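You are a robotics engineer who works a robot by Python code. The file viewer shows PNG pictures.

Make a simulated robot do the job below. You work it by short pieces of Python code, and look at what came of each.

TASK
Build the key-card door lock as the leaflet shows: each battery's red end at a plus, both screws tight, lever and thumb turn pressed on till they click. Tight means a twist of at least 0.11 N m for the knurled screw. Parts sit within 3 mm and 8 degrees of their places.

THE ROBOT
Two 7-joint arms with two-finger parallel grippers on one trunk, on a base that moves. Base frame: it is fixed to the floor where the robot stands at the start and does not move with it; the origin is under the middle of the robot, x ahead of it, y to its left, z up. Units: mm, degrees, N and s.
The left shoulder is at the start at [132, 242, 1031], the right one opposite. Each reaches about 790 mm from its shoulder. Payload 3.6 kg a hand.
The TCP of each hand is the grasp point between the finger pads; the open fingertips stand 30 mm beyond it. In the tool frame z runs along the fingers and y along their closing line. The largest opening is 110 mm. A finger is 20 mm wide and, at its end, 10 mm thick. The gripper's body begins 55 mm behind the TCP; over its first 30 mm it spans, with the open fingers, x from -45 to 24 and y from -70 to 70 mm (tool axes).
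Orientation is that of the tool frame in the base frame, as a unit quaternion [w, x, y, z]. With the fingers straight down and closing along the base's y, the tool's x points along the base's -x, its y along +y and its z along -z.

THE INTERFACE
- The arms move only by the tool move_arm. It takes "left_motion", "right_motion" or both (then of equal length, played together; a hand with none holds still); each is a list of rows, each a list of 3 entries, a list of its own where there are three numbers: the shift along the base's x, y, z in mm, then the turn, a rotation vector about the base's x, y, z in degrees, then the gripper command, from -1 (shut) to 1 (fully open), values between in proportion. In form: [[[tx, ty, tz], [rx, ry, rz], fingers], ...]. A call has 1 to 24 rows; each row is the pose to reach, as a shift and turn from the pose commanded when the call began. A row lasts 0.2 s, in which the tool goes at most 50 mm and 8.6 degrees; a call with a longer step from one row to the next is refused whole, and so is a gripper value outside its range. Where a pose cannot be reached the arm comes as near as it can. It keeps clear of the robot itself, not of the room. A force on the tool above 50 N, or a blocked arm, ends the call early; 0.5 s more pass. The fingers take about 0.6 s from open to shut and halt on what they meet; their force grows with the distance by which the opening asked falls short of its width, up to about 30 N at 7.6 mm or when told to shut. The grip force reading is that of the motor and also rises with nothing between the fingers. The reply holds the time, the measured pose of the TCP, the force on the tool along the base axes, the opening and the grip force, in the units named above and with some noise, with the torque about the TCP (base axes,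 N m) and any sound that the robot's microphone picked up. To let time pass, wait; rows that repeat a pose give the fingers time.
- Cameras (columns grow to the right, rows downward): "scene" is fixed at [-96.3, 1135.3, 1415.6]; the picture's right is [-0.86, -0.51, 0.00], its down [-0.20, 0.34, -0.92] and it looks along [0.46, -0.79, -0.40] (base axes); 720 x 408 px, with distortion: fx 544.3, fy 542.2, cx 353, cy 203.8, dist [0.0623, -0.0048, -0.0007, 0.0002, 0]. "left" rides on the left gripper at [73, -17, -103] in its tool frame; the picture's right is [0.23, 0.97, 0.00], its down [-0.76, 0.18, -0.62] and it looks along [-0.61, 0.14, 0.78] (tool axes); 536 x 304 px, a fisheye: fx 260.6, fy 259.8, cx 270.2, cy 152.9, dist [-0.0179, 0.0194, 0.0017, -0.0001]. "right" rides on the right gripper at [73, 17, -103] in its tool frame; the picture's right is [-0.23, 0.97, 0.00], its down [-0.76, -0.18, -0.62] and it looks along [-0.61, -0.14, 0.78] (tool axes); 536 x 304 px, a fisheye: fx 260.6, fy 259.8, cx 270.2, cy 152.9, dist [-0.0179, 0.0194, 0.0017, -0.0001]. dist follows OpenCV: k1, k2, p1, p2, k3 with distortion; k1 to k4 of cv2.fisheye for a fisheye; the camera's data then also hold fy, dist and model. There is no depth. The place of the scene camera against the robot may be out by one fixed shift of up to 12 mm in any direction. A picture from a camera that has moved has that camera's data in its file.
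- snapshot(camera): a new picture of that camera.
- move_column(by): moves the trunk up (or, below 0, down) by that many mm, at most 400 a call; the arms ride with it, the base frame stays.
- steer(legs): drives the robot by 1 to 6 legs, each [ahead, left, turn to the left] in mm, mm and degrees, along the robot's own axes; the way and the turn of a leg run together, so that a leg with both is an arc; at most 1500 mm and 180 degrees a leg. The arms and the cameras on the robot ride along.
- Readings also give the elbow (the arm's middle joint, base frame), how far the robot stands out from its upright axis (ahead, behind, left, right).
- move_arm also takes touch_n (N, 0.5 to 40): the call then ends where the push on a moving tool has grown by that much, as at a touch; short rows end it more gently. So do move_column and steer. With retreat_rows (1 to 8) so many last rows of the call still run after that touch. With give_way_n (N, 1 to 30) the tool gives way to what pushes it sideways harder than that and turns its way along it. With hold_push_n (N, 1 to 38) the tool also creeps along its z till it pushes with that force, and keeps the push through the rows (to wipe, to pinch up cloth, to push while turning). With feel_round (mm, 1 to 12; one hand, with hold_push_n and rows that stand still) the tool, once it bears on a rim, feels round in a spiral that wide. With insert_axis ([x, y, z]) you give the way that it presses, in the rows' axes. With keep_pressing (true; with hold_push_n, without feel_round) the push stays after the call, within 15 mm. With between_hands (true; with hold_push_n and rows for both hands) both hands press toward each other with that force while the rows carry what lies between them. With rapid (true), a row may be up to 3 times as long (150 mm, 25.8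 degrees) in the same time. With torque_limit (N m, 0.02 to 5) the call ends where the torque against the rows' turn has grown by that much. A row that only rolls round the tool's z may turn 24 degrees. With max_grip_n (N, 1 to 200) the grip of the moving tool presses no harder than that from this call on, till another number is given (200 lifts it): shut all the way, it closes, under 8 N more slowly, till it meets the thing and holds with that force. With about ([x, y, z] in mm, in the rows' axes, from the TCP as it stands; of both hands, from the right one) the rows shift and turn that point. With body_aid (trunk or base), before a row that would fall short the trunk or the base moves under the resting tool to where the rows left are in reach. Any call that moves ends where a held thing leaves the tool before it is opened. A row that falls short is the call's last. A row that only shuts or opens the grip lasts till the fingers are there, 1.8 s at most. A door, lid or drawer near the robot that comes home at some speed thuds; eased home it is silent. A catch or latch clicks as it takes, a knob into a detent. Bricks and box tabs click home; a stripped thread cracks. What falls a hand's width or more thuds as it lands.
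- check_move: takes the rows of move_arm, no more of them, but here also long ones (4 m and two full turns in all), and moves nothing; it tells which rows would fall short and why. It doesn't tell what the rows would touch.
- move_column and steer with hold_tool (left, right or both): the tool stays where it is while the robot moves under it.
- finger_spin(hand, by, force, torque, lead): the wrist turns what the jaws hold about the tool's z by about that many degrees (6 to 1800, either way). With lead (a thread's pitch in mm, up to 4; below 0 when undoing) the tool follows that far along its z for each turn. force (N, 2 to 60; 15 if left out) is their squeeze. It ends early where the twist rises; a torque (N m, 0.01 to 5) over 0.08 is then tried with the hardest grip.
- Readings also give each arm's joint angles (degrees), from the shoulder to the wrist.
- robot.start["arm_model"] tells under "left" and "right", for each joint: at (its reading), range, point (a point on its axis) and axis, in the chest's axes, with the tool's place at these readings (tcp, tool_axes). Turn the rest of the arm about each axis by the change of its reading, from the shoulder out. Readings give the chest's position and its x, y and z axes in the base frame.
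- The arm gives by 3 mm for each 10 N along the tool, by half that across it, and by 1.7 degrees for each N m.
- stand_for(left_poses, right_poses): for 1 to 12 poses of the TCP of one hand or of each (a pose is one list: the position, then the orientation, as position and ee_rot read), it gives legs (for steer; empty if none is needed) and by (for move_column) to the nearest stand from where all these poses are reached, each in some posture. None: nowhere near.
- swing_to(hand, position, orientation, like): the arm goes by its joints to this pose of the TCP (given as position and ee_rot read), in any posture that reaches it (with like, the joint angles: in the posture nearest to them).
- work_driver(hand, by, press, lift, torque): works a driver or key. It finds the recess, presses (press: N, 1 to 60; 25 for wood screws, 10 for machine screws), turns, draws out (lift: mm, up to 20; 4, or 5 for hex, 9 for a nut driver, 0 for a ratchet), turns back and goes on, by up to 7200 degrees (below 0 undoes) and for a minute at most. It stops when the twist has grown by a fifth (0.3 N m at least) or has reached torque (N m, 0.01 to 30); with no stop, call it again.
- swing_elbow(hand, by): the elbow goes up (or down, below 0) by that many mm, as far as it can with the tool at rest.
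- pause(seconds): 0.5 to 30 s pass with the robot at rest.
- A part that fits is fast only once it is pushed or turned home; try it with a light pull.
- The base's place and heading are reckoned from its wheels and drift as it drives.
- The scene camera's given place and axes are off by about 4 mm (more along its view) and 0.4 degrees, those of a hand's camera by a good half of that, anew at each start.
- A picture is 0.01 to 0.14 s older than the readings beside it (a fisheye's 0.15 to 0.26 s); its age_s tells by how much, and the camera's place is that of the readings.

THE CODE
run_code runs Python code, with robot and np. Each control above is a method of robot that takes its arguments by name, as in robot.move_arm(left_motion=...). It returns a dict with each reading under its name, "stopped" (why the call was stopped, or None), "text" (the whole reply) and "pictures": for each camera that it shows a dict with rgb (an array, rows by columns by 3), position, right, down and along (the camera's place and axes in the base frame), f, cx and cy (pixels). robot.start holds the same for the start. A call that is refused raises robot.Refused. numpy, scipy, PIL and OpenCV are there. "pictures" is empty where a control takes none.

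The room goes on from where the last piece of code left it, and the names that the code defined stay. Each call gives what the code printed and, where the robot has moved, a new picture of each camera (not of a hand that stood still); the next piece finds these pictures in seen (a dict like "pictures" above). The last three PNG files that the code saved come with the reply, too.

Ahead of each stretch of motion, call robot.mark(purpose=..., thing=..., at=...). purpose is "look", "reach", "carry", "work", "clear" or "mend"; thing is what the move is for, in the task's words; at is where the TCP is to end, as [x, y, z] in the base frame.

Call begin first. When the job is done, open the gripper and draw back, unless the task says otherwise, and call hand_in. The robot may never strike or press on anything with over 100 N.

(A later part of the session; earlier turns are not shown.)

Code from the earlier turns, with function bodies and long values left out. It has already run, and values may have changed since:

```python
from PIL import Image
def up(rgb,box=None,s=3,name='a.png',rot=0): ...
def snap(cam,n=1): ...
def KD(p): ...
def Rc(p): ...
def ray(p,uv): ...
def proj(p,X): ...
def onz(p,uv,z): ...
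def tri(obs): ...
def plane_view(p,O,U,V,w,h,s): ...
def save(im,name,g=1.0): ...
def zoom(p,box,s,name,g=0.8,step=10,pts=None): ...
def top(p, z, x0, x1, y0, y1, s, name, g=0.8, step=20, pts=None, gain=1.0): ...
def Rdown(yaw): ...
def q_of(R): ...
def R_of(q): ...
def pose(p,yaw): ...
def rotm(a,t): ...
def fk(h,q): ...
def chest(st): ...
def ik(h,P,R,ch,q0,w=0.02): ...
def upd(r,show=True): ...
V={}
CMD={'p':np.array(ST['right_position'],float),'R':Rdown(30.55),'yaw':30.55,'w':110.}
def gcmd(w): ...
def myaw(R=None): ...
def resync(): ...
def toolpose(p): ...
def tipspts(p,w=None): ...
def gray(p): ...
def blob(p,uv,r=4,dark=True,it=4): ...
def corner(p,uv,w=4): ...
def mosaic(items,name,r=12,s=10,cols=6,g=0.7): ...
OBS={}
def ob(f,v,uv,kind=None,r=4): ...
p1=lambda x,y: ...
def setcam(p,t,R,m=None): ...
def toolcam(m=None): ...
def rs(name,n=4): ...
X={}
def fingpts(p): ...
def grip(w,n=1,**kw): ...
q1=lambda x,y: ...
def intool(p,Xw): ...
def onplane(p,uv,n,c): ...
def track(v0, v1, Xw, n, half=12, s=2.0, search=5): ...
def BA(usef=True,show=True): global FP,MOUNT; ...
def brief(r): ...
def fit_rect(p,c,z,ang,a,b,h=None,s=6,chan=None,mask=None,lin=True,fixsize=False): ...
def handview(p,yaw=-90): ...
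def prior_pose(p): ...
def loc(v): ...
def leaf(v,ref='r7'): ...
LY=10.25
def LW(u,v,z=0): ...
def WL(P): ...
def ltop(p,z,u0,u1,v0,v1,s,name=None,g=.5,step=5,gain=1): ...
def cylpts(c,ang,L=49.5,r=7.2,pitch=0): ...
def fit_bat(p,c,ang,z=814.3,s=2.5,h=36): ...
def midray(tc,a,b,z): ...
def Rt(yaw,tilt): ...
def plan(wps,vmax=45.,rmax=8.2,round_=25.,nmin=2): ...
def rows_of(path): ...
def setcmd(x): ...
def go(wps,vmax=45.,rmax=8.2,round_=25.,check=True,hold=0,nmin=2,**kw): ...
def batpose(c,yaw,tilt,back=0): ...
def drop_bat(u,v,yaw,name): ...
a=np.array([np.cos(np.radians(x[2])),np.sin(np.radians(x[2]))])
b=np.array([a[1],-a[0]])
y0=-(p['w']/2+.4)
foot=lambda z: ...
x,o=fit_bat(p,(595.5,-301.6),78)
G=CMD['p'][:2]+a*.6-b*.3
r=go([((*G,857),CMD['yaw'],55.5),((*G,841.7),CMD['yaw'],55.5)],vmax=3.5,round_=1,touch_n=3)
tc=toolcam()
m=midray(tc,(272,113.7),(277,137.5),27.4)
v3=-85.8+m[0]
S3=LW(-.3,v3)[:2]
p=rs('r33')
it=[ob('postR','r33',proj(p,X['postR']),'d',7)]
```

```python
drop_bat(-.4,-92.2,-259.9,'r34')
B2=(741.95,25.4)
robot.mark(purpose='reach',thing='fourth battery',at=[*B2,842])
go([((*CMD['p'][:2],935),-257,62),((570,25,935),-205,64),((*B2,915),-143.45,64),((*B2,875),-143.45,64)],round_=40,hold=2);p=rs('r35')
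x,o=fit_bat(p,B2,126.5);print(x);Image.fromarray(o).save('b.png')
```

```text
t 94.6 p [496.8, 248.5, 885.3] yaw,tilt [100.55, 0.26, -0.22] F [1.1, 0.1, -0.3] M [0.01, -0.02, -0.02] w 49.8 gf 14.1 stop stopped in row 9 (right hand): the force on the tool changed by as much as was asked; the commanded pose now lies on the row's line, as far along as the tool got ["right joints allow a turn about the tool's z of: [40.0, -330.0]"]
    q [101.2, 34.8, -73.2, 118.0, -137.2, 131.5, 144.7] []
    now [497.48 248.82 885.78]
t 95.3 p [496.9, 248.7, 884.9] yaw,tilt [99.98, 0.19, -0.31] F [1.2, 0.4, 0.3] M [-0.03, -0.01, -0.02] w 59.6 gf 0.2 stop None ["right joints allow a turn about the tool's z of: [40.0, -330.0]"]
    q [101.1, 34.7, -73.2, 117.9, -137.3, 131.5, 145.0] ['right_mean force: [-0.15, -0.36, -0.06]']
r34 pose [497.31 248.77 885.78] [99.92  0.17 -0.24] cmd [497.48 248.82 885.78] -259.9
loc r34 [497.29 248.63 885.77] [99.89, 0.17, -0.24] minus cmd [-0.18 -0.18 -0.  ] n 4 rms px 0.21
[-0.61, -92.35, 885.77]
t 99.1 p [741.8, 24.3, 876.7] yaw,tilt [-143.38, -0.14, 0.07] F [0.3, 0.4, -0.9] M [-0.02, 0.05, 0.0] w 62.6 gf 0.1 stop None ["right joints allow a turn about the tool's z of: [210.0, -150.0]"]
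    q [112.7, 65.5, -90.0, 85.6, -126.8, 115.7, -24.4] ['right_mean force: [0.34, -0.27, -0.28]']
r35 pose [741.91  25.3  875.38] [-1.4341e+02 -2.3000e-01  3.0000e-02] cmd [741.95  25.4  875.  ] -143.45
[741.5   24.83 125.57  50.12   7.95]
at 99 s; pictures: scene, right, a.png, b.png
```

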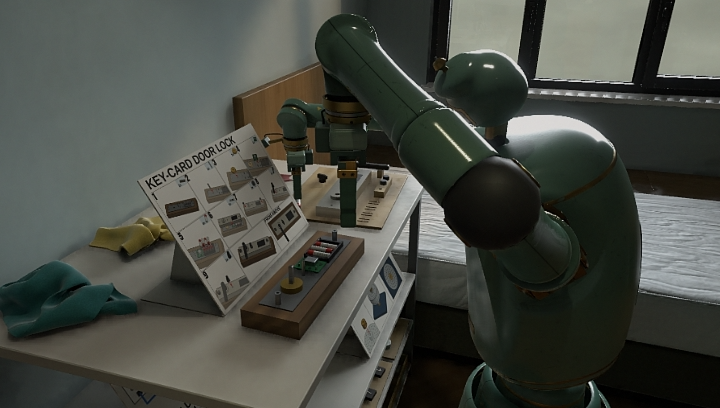

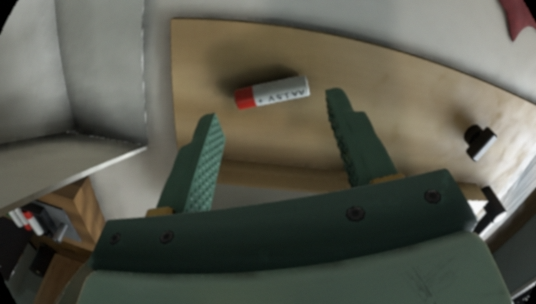

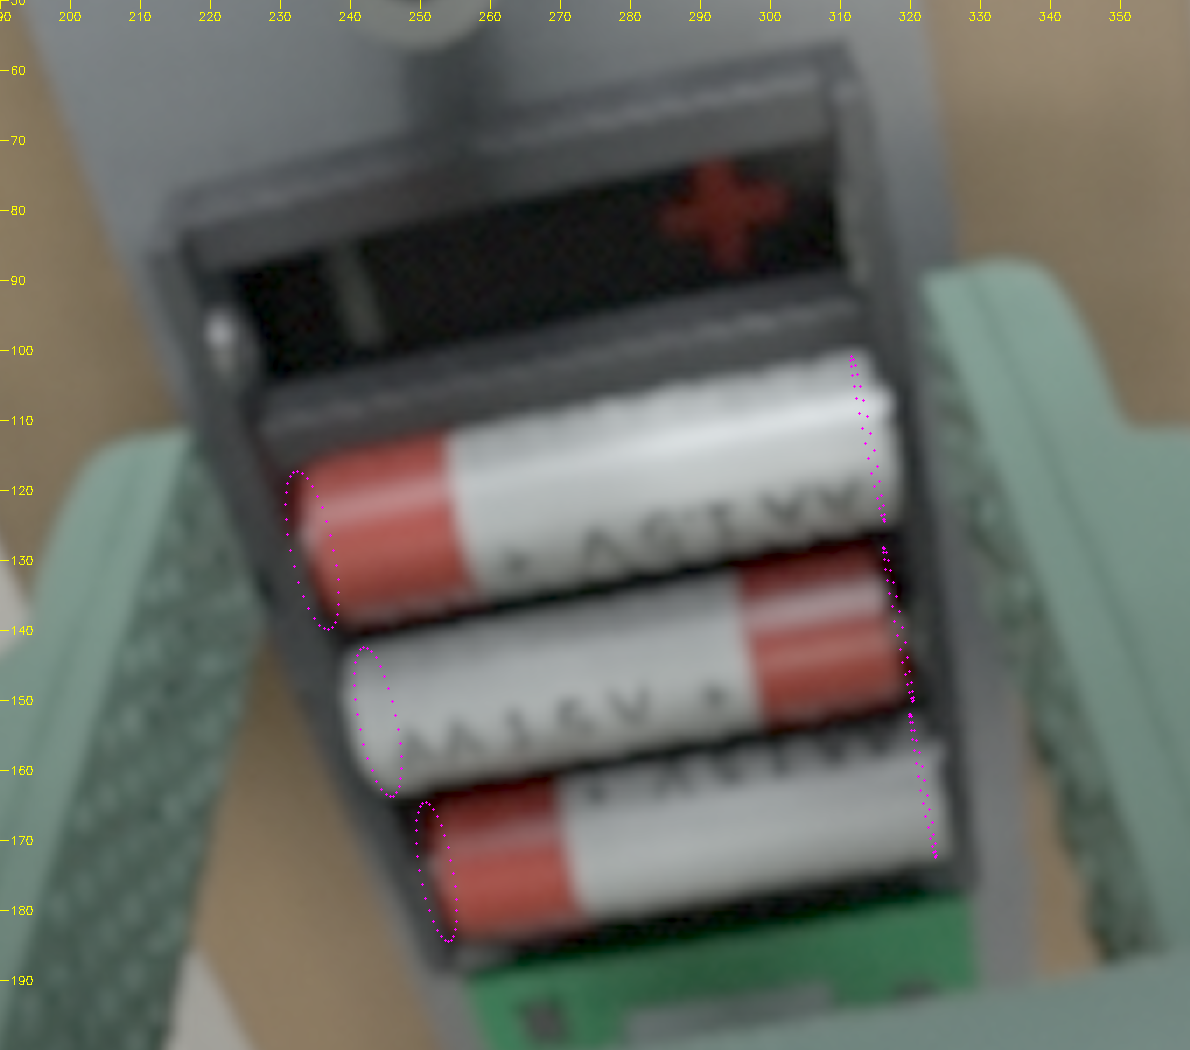

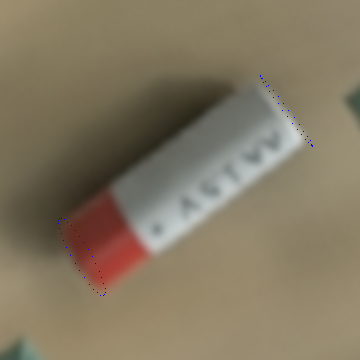

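```python
go([((741.6,25.2,841.7),-143.6,59)],vmax=20)
r=grip(0);assert 48.5<r['right_grip_width']<51
S4=LW(0,-106.3)[:2]
robot.mark(purpose='carry',thing='fourth battery',at=[*S4,887])
go([((741.6,20,905),-143.6,0),((585,10,935),-128,0),((*S4,938),-79.75,0),((*S4,903),-79.75,0)],round_=35,hold=2);p=rs('r36');leaf('r36');loc('r36');print(WL(p['t']).tolist())
zoom(p,(190,10,360,190),7,'a.png',g=.5,pts=proj(p,np.vstack([cylpts(p['t']+p['R']@[0,.6,27.4],LY),X['postR']])))
```

```text
t 100.3 p [741.8, 25.0, 840.8] yaw,tilt [-143.53, -0.14, 0.07] F [-0.4, -0.5, 0.1] M [0.02, 0.01, 0.01] w 59.3 gf 0.2 stop None ["right joints allow a turn about the tool's z of: [200.0, -150.0]"]
    q [107.7, 65.7, -89.2, 86.0, -125.6, 110.0, -21.3] []
t 101.1 p [742.9, 24.6, 841.9] yaw,tilt [-143.53, -0.25, 0.04] F [0.4, -0.2, 0.6] M [0.0, 0.05, -0.03] w 49.9 gf 13.7 stop None ["right joints allow a turn about the tool's z of: [200.0, -150.0]"]
    q [107.8, 65.7, -89.2, 86.0, -125.7, 110.2, -21.4] ['right_mean force: [-0.08, 0.08, 0.04]']
t 104.2 p [500.5, 234.5, 903.7] yaw,tilt [-79.86, -0.1, 0.23] F [-0.3, -0.2, 0.0] M [0.07, 0.02, 0.0] w 49.4 gf 12.8 stop None ["right joints allow a turn about the tool's z of: [230.0, -150.0]"]
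    q [115.9, 39.5, -86.6, 119.4, -118.9, 115.2, -27.4] ['right_mean force: [0.46, 0.02, -0.66]']
r36 pose [500.4  234.76 903.41] [-79.85  -0.09   0.17] cmd [500.38 235.01 903.  ] -79.75
loc r36 [501.02 234.68 903.76] [-79.86, -0.05, 0.18] minus cmd [ 0.64 -0.33  0.76] n 3 rms px 0.12
[0.57, -106.74, 903.76]
at 104 s; pictures: scene, right, a.png
```

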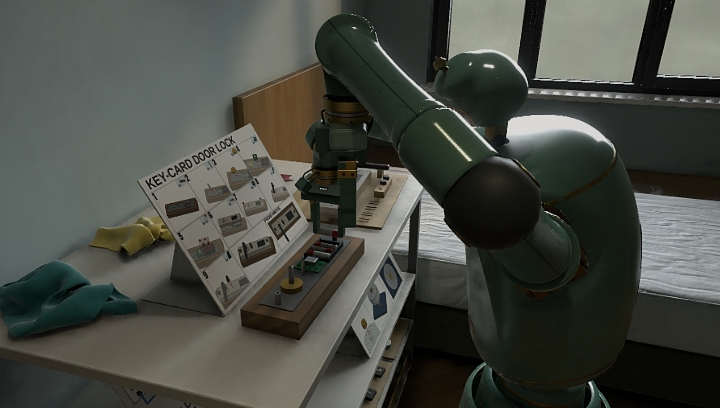

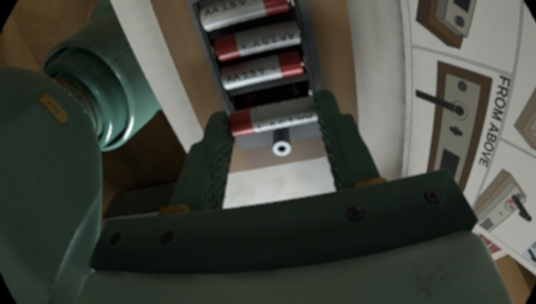

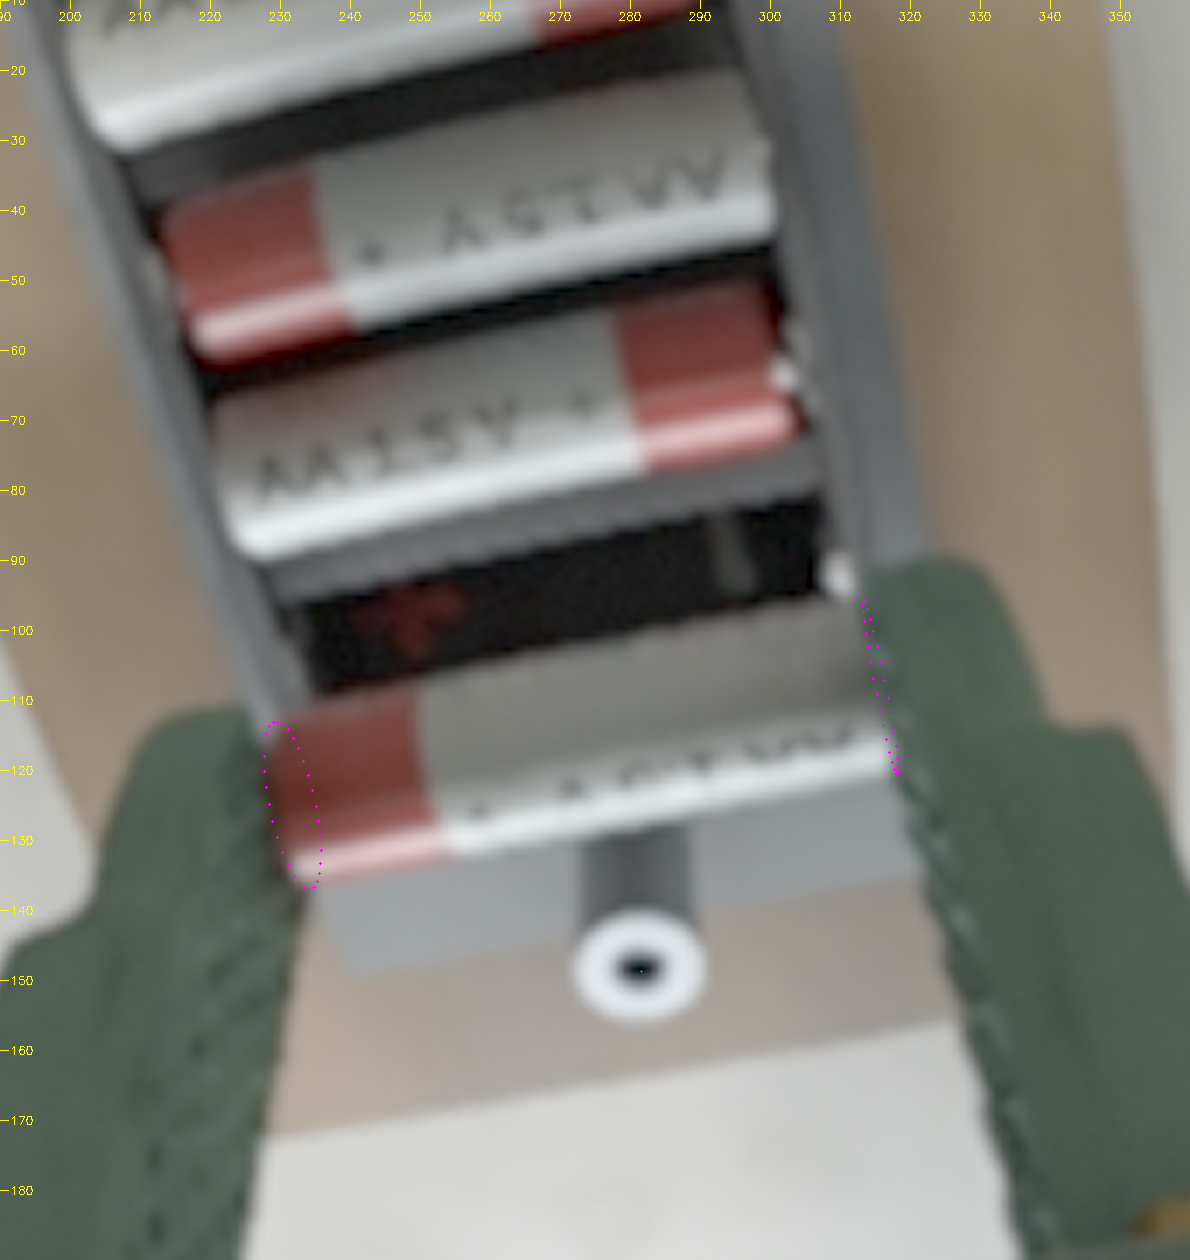

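```python
ob('postR','r36',(281.5,148.3),'d',6)
drop_bat(-.4,-106.3,-79.75,'r37')
p=V['r37'];ob('postR','r37',proj(p,X['postR']),'d',6)
zoom(p,(180,0,360,190),6,'a.png',g=.5,pts=proj(p,np.vstack([cylpts(LW(0,vv,852.2),LY) for vv in (-46.1,-66.1,-86.1,-106.1)])))
zoom(snap('scene',6),(260,215,360,315),10,'c.png',g=.55,step=5)
for f in ['pad_nl','pad_fl','pad_nr','pad_fr','cR']: OBS[f].pop('r31',None)
ob('cR','r30',(101.1,9.8))
BA(show=['cL','cT','cB','cR','postL','postR','shaft','sptop','scr1','scr2','pad_nl','pad_fr'])
d=X['cL']-X['cR'];CY=np.degrees(np.arctan2(-d[0],d[1]));CC=(X['cL']+X['cR'])/2;print(np.linalg.norm(d),CY,CC)
d=X['postL']-X['postR'];print(np.linalg.norm(d),np.degrees(np.arctan2(-d[0],d[1])),(X['postL']+X['postR'])/2)
cx=np.array([np.cos(np.radians(CY)),np.sin(np.radians(CY)),0]);cy=np.array([-cx[1],cx[0],0])
WC=lambda P:[round(float((P-CC)@cx),2),round(float((P-CC)@cy),2),round(float(P[2]),2)]
for f in ['cT','cB','cov_nl','pad_nl','pad_fl','pad_nr','pad_fr']: print(f,WC(X[f]))
print(WC(onz(V['r27'],(356,97),836.7)),WC(onz(V['r27'],(460,78),836.7)),WC(onz(V['r17'],(257.3,139.3),836.7)))
print(WL(onz(V['r33'],(195.5,24.5),841.5)),WL(onz(V['r36'],(241,150),841.5)),WL(onz(V['r10'],(189,7.5),841.5)))
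```

```text
t 106.5 p [499.8, 235.1, 885.3] yaw,tilt [-79.86, -0.26, 0.22] F [0.4, 0.9, -1.0] M [-0.01, 0.01, 0.03] w 49.4 gf 12.9 stop stopped in row 9 (right hand): the force on the tool changed by as much as was asked; the commanded pose now lies on the row's line, as far along as the tool got ["right joints allow a turn about the tool's z of: [230.0, -150.0]"]
    q [113.8, 39.5, -87.6, 120.0, -120.4, 113.5, -26.1] []
    now [499.98 234.94 886.47]
t 107.1 p [500.0, 235.3, 885.1] yaw,tilt [-79.86, -0.26, 0.22] F [0.7, 0.1, -0.2] M [-0.02, 0.01, -0.01] w 59.3 gf 0.0 stop None ["right joints allow a turn about the tool's z of: [230.0, -150.0]"]
    q [113.8, 39.4, -87.6, 119.9, -120.4, 113.4, -26.1] ['right_mean force: [-0.23, -0.12, 0.53]']
r37 pose [499.94 234.92 886.38] [-79.9   -0.3    0.12] cmd [499.98 234.94 886.47] -79.75
loc r37 [500.34 235.57 885.62] [-79.86, -0.33, 0.15] minus cmd [ 0.35  0.63 -0.85] n 3 rms px 0.18
[0.06, -105.74, 885.62]
mount [ 1.15 -0.33  1.38  0.14 -0.08  0.11] +- [0.23 0.19 1.01 0.05 0.06 0.06] fing [ 0.97  9.41 29.18] cost 77.9 405
   cL [628.13  28.75 837.73] [0.3 0.3 1. ] n 6 maxres 0.4 r13
   cT [656.9  -74.82 837.51] [0.3 0.3 1.1] n 5 maxres 0.22 r12
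   cB [642.88 -24.76 847.61] [1.7 1.  2.6] n 2 maxres 0.01 r1
   pad_nl [ 649.76 -139.22  838.17] [0.3 0.3 1.1] n 7 maxres 0.35 r5
   pad_fr [ 716.89 -202.96  837.87] [0.4 0.3 1.1] n 5 maxres 0.28 r4
   scr2 [ 603.79 -239.79  837.28] [0.5 1.3 1.8] n 3 maxres 0.32 r1
   scr1 [ 592.7  -201.    838.14] [0.4 0.9 1.7] n 3 maxres 0.39 r1
   cR [ 701.66 -236.71  837.7 ] [0.3 0.3 1.1] n 4 maxres 0.23 r4
   postR [505.82 203.44 866.88] [0.2 0.3 1.1] n 5 maxres 0.33 r1
   postL [457.   475.19 867.55] [0.2 0.3 1.3] n 8 maxres 0.21 r15
   shaft [475.95 369.56 879.7 ] [0.2 0.5 1.3] n 3 maxres 0.39 r11
   sptop [467.26 422.02 896.35] [0.2 0.7 1.3] n 2 maxres 0.29 r16
275.457346714494 15.482827509988079 [ 664.89418586 -103.9762258   837.7173252 ]
276.10901423572415 10.184380729232572 [481.41243232 339.31398239 867.21373496]
cT [0.08, 30.23, 837.51]
cB [-0.07, 82.22, 847.61]
cov_nl [-38.73, 153.33, 835.88]
pad_nl [-24.0, -29.93, 838.17]
pad_fl [23.64, -29.85, 838.01]
pad_nr [-23.72, -109.24, 837.89]
pad_fr [23.69, -109.27, 837.87]
[39.68, 152.04, 836.7] [-40.26, 150.81, 836.7] [39.03, -153.73, 836.7]
[  35.63 -150.24  841.5 ] [ -35.31 -151.61  841.5 ] [-35.35 151.19 841.5 ]
at 107 s; pictures: scene, right, a.png, c.png
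```

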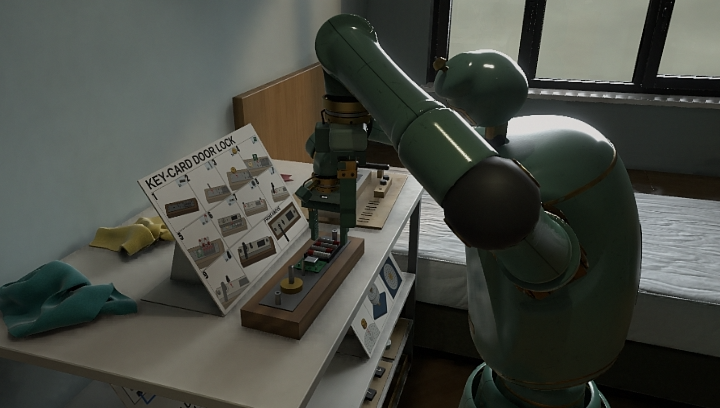

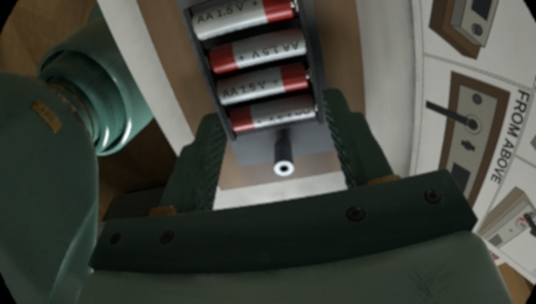

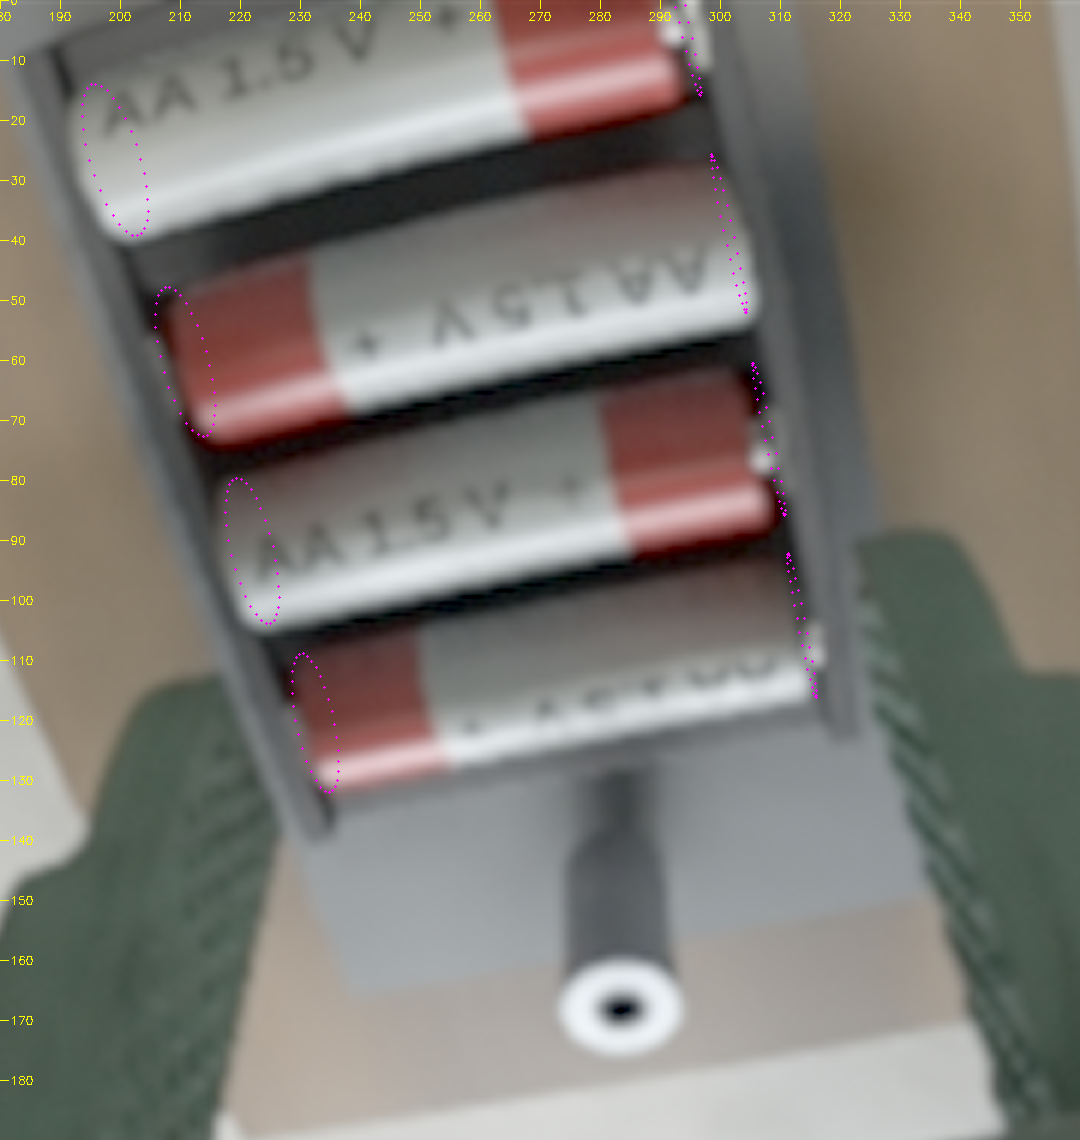

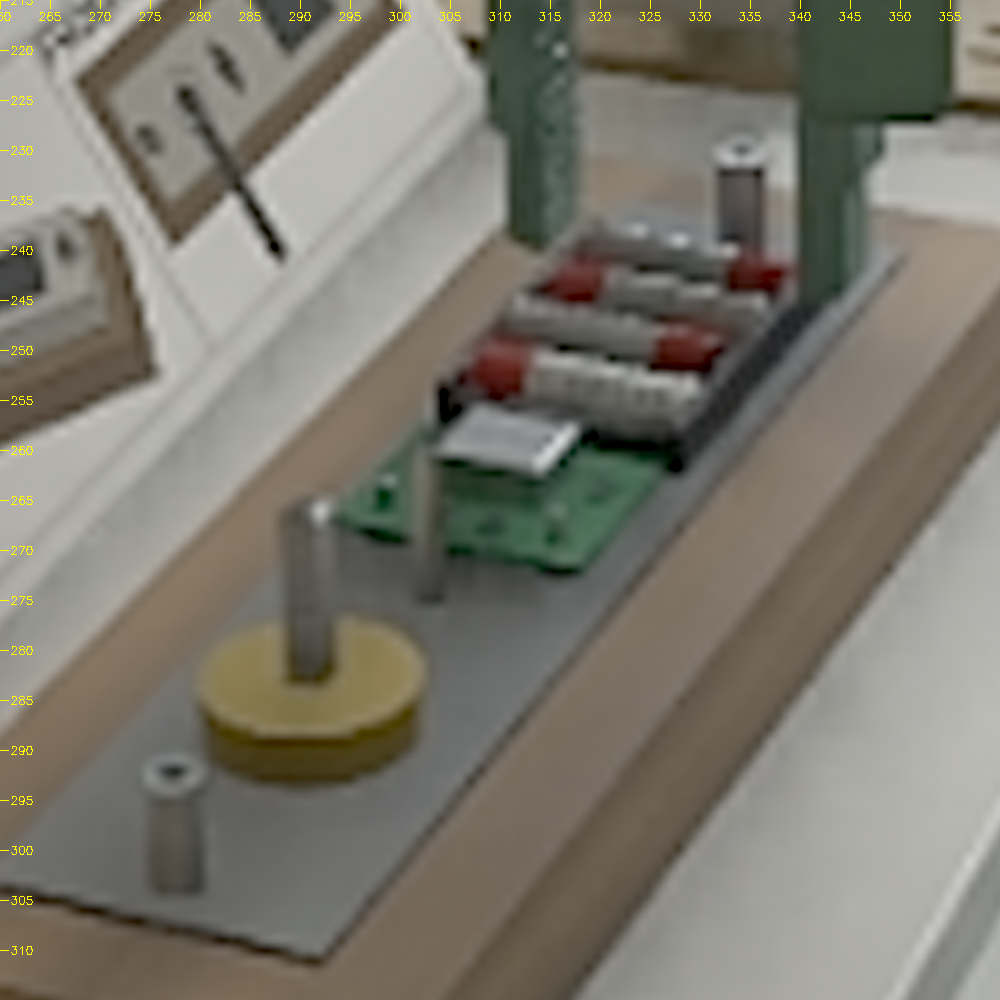

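```python
LCEN=(X['postL']+X['postR'])/2;LCEN[2]=0;LY=10.19
ux=np.array([np.cos(np.radians(LY)),np.sin(np.radians(LY)),0]);uy=np.array([-ux[1],ux[0],0])
G=(CC+8*cy)[:2];gy=CY-90
robot.mark(purpose='reach',thing='cover',at=[*G,845])
go([((*CMD['p'][:2],935),-79.75,70),((*G,925),gy,96),((*G,845),gy,96)],round_=35)
r=grip(0,max_grip_n=200)
p=rs('r38');zoom(p,(150,0,400,210),6,'a.png',g=.6,pts=proj(p,[X[f] for f in X]))
```

```text
t 110.1 p [663.1, -95.7, 844.7] yaw,tilt [-74.56, 0.09, -0.07] F [0.0, -0.1, -1.1] M [0.01, -0.01, -0.01] w 94.7 gf 0.1 stop None ["right joints allow a turn about the tool's z of: [260.0, -70.0]"]
    q [120.2, 91.7, -101.1, 107.2, -126.2, 111.0, -95.4] []
t 111.4 p [662.9, -95.2, 844.3] yaw,tilt [-74.56, -0.07, -0.09] F [0.0, 0.2, -0.3] M [-0.01, 0.01, -0.01] w 78.5 gf 29.4 stop None ["right joints allow a turn about the tool's z of: [260.0, -70.0]"]
    q [120.0, 91.6, -101.0, 107.2, -126.1, 110.9, -95.2] ['right_mean force: [-0.18, -0.16, 0.04]']
r38 pose [662.74 -95.98 844.97] [-7.463e+01 -6.000e-02 -1.400e-01] cmd [662.76 -96.27 845.  ] -74.52
at 111 s; pictures: scene, right, a.png
```

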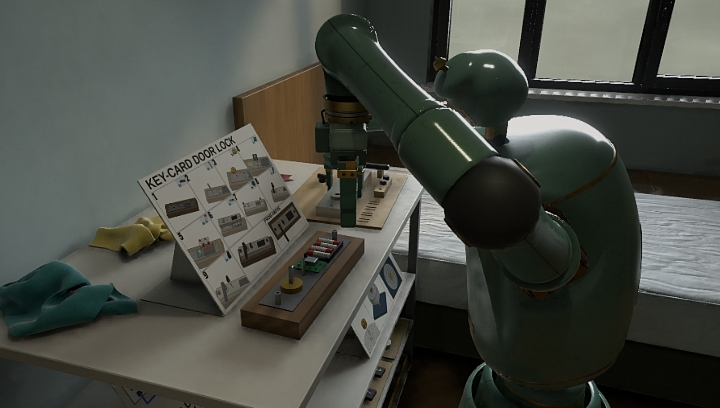

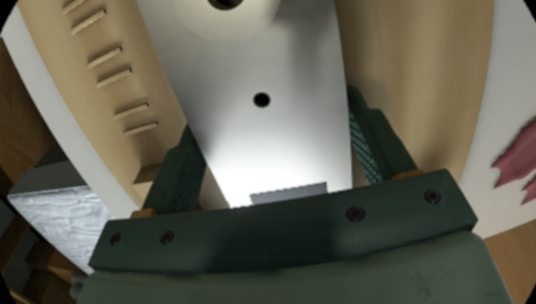

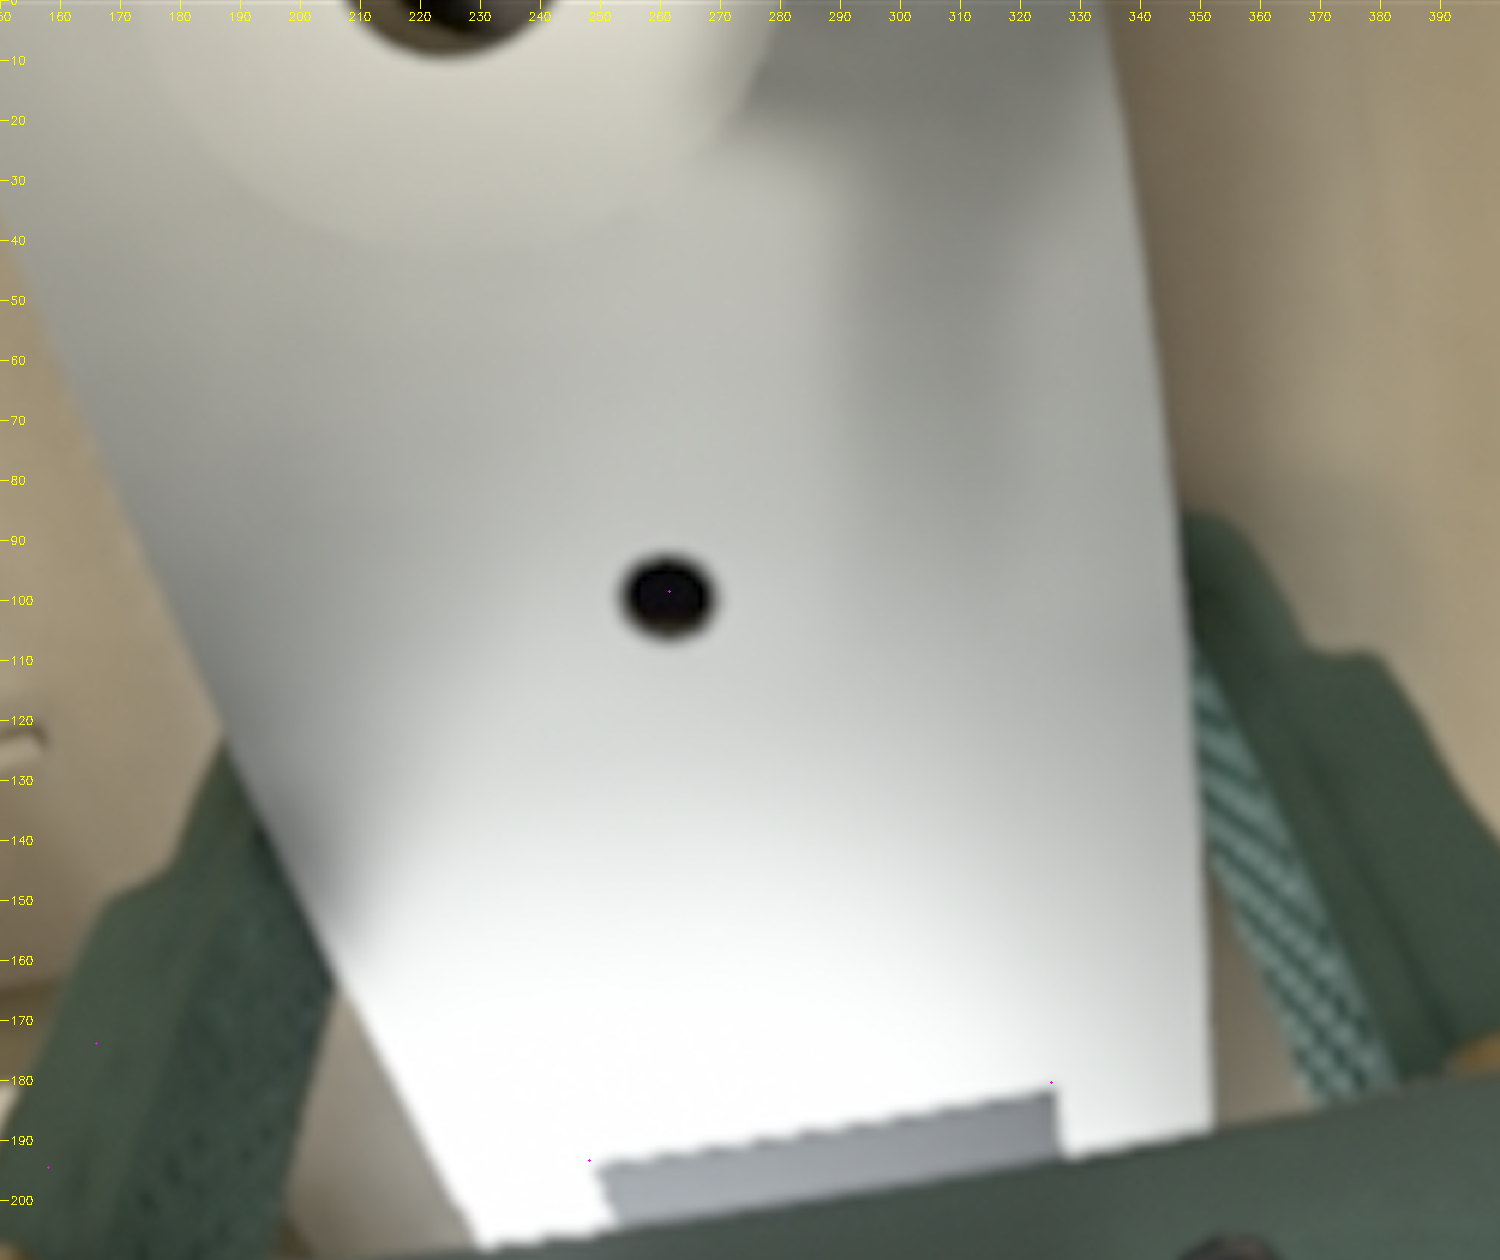

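```python
tc=toolcam();hT=onplane(tc,blob(V['r38'],(261.5,99.5),13),[0,0,1],7.3);print(hT,onplane(tc,(248.7,194.3),[0,0,1],7),onplane(tc,(326,181.3),[0,0,1],7))
T=LW(0,30.1-hT[0])[:2];ly=LY-90
robot.mark(purpose='carry',thing='cover',at=[*T,877])
go([((*G,935),gy,0),((540,130,962),ly,0),((*T,962),ly,0),((*T,940),ly,0)],round_=30,vmax=38,hold=2);p=rs('r39');leaf('r39');loc('r39');print(WL(p['t']).tolist())
zoom(p,(150,0,400,210),6,'a.png',g=.6,pts=[(261.5,99.5),(248.7,194.3),(326,181.3)])
zoom(snap('scene',6),(230,170,380,330),8,'c.png',g=.55)
```

```text
[21.55696052 -0.15838708  7.3       ] [-39.23651229 -23.88338195   7.        ] [-38.99274695  24.0888448    7.        ]
t 115.3 p [479.4, 346.7, 938.0] yaw,tilt [-79.61, 0.09, -0.07] F [-1.6, 0.0, -2.7] M [-0.01, 0.04, 0.0] w 78.5 gf 30.0 stop None ["right joints allow a turn about the tool's z of: [220.0, -140.0]"]
    q [118.7, 17.6, -84.9, 97.9, -119.5, 119.3, -29.0] ['right_mean force: [-0.06, 0.05, -2.71]']
r39 pose [479.68 347.54 939.43] [-7.968e+01  8.000e-02 -5.000e-02] cmd [479.9  347.72 940.  ] -79.81
loc r39 [480.07 347.86 939.39] [-79.65, 0.09, -0.03] minus cmd [ 0.17  0.13 -0.61] n 7 rms px 0.09
[0.19, 8.65, 939.39]
at 115 s; pictures: scene, right, a.png, c.png
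```

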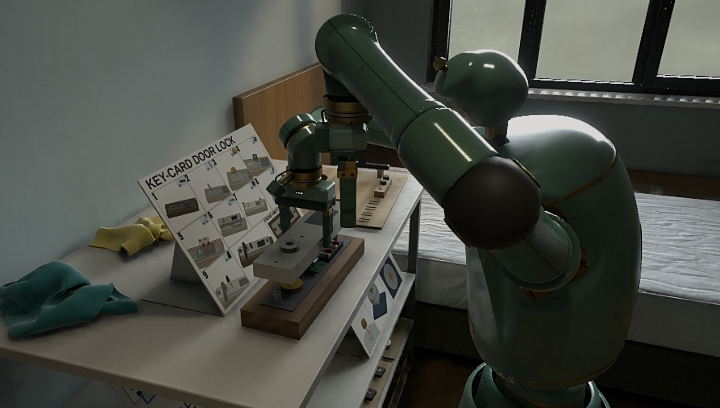

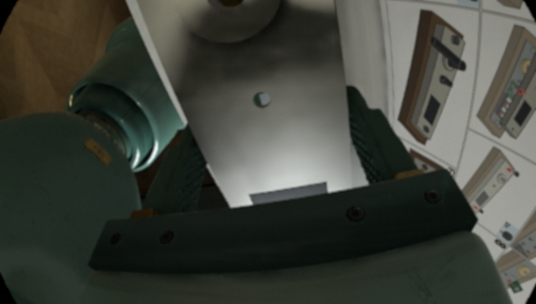

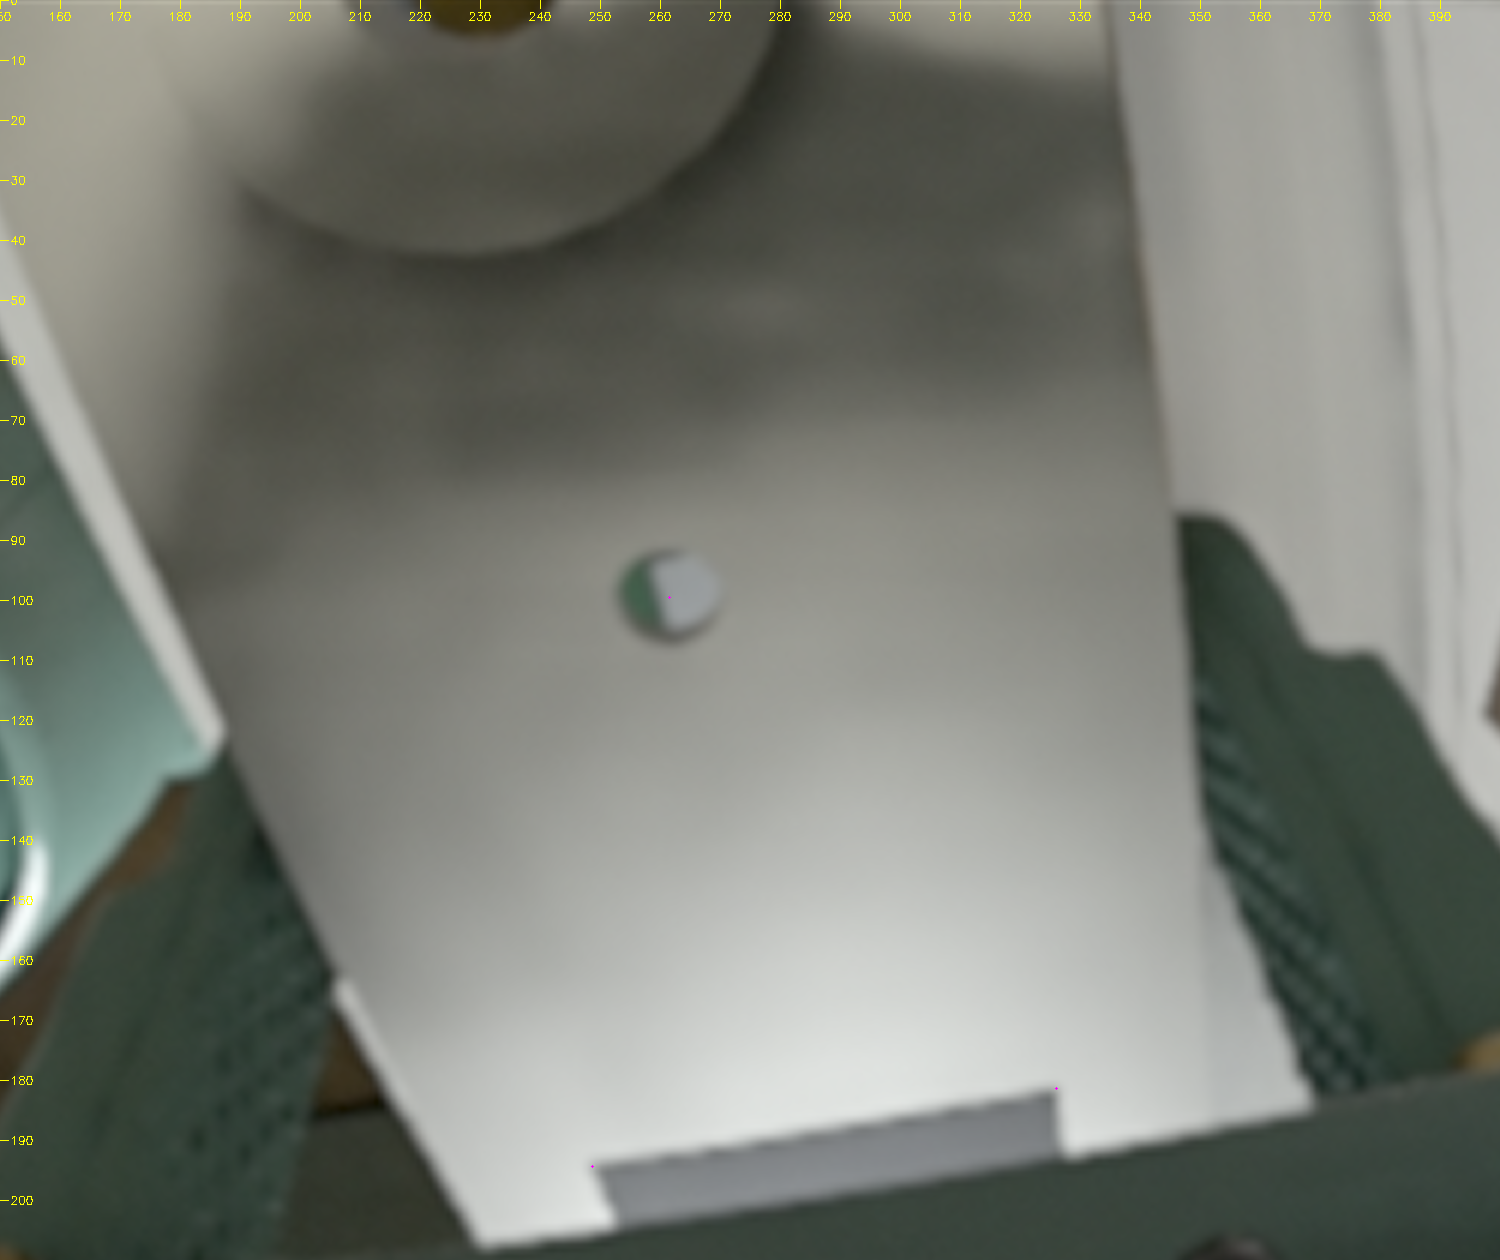

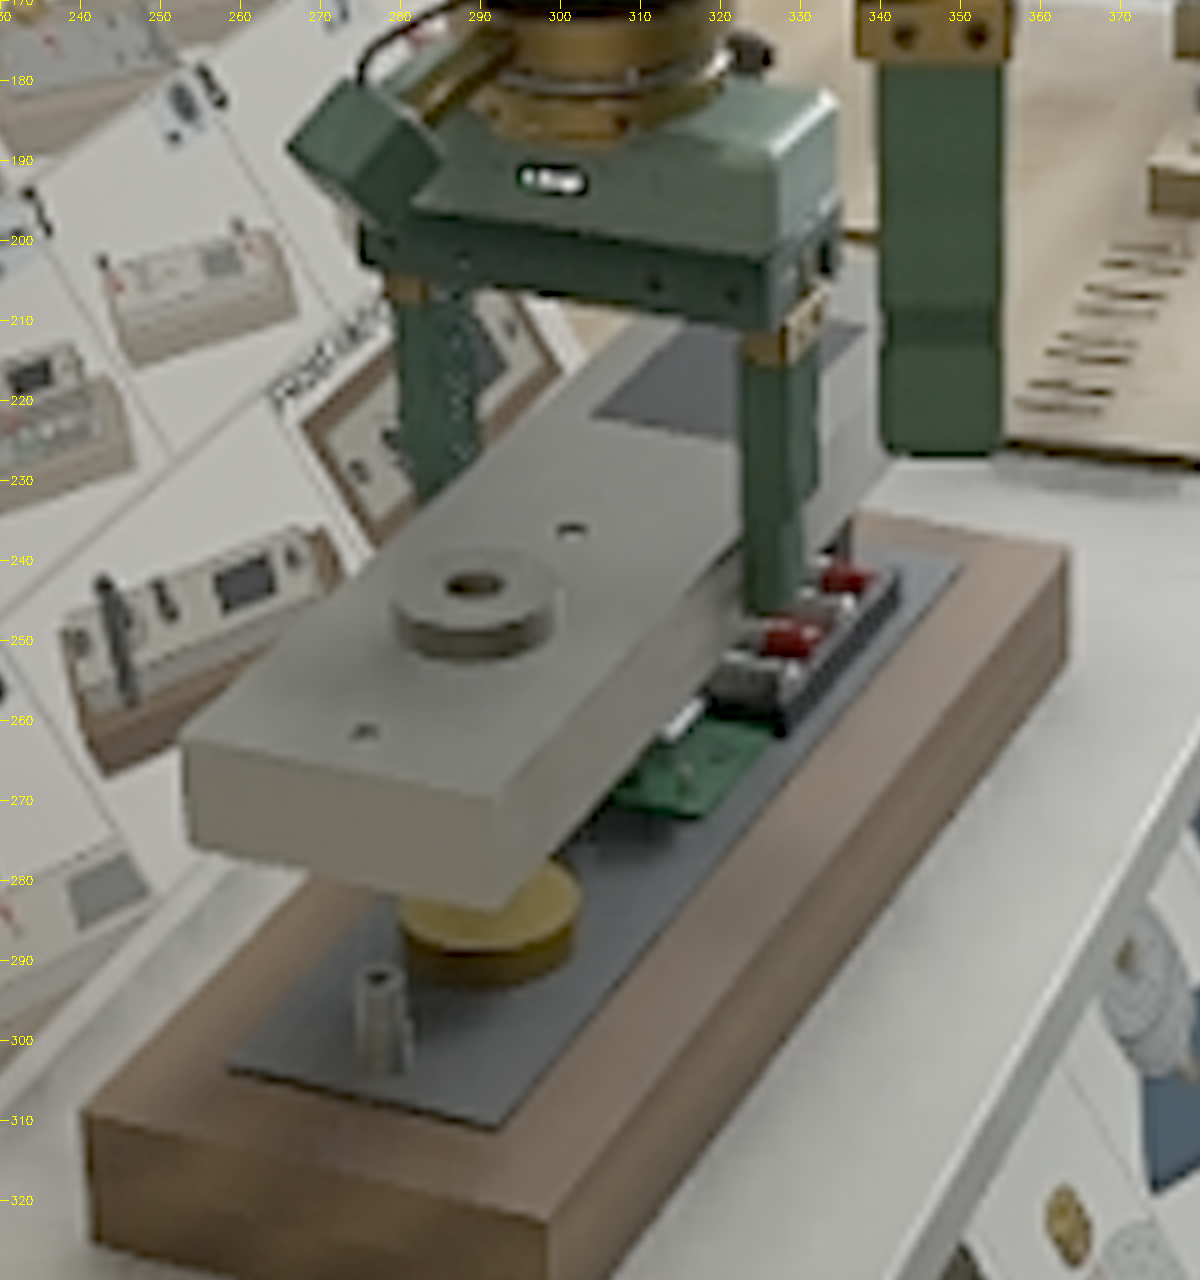

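```python
T=LW(0,7.8)[:2];ly=-80.22
r=go([((*T,912),ly,0)],vmax=15)
r=go([((*T,872),ly,0)],vmax=2.5,touch_n=3.5)
p=rs('r40');p['sig']=(.7,.1);leaf('r40');loc('r40');print(WL(p['t']).tolist())
zoom(p,(150,0,400,210),6,'a.png',g=.6,pts=[(261.5,99.5),(248.7,194.3),(326,181.3)])
zoom(snap('scene',6),(230,200,380,340),8,'c.png',g=.55)
```

```text
t 116.4 p [480.0, 346.7, 910.9] yaw,tilt [-80.18, 0.07, 0.09] F [0.5, -1.3, -2.6] M [-0.01, 0.0, 0.0] w 78.5 gf 29.7 stop None ["right joints allow a turn about the tool's z of: [220.0, -150.0]"]
    q [115.5, 18.1, -86.1, 99.3, -121.2, 116.6, -26.5] []
t 120.4 p [480.3, 347.6, 877.1] yaw,tilt [-80.02, 0.07, 0.09] F [-0.3, -0.3, -0.8] M [0.14, 0.03, -0.01] w 78.5 gf 29.7 stop stopped in row 17 (right hand): the force on the tool changed by as much as was asked; the commanded pose now lies on the row's line, as far along as the tool got ["right joints allow a turn about the tool's z of: [220.0, -150.0]"]
    q [111.7, 18.3, -87.8, 100.5, -123.4, 113.2, -24.2] []
    now [480.03 346.99 877.12]
r40 pose [479.96 347.05 877.12] [-8.011e+01  9.000e-02  7.000e-02] cmd [480.03 346.99 877.12] -80.22
loc r40 [479.72 347.43 876.48] [-80.12, 0.07, 0.1] minus cmd [-0.31  0.44 -0.63] n 6 rms px 0.12
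[-0.23, 8.29, 876.48]
at 120 s; pictures: scene, right, a.png, c.png
```

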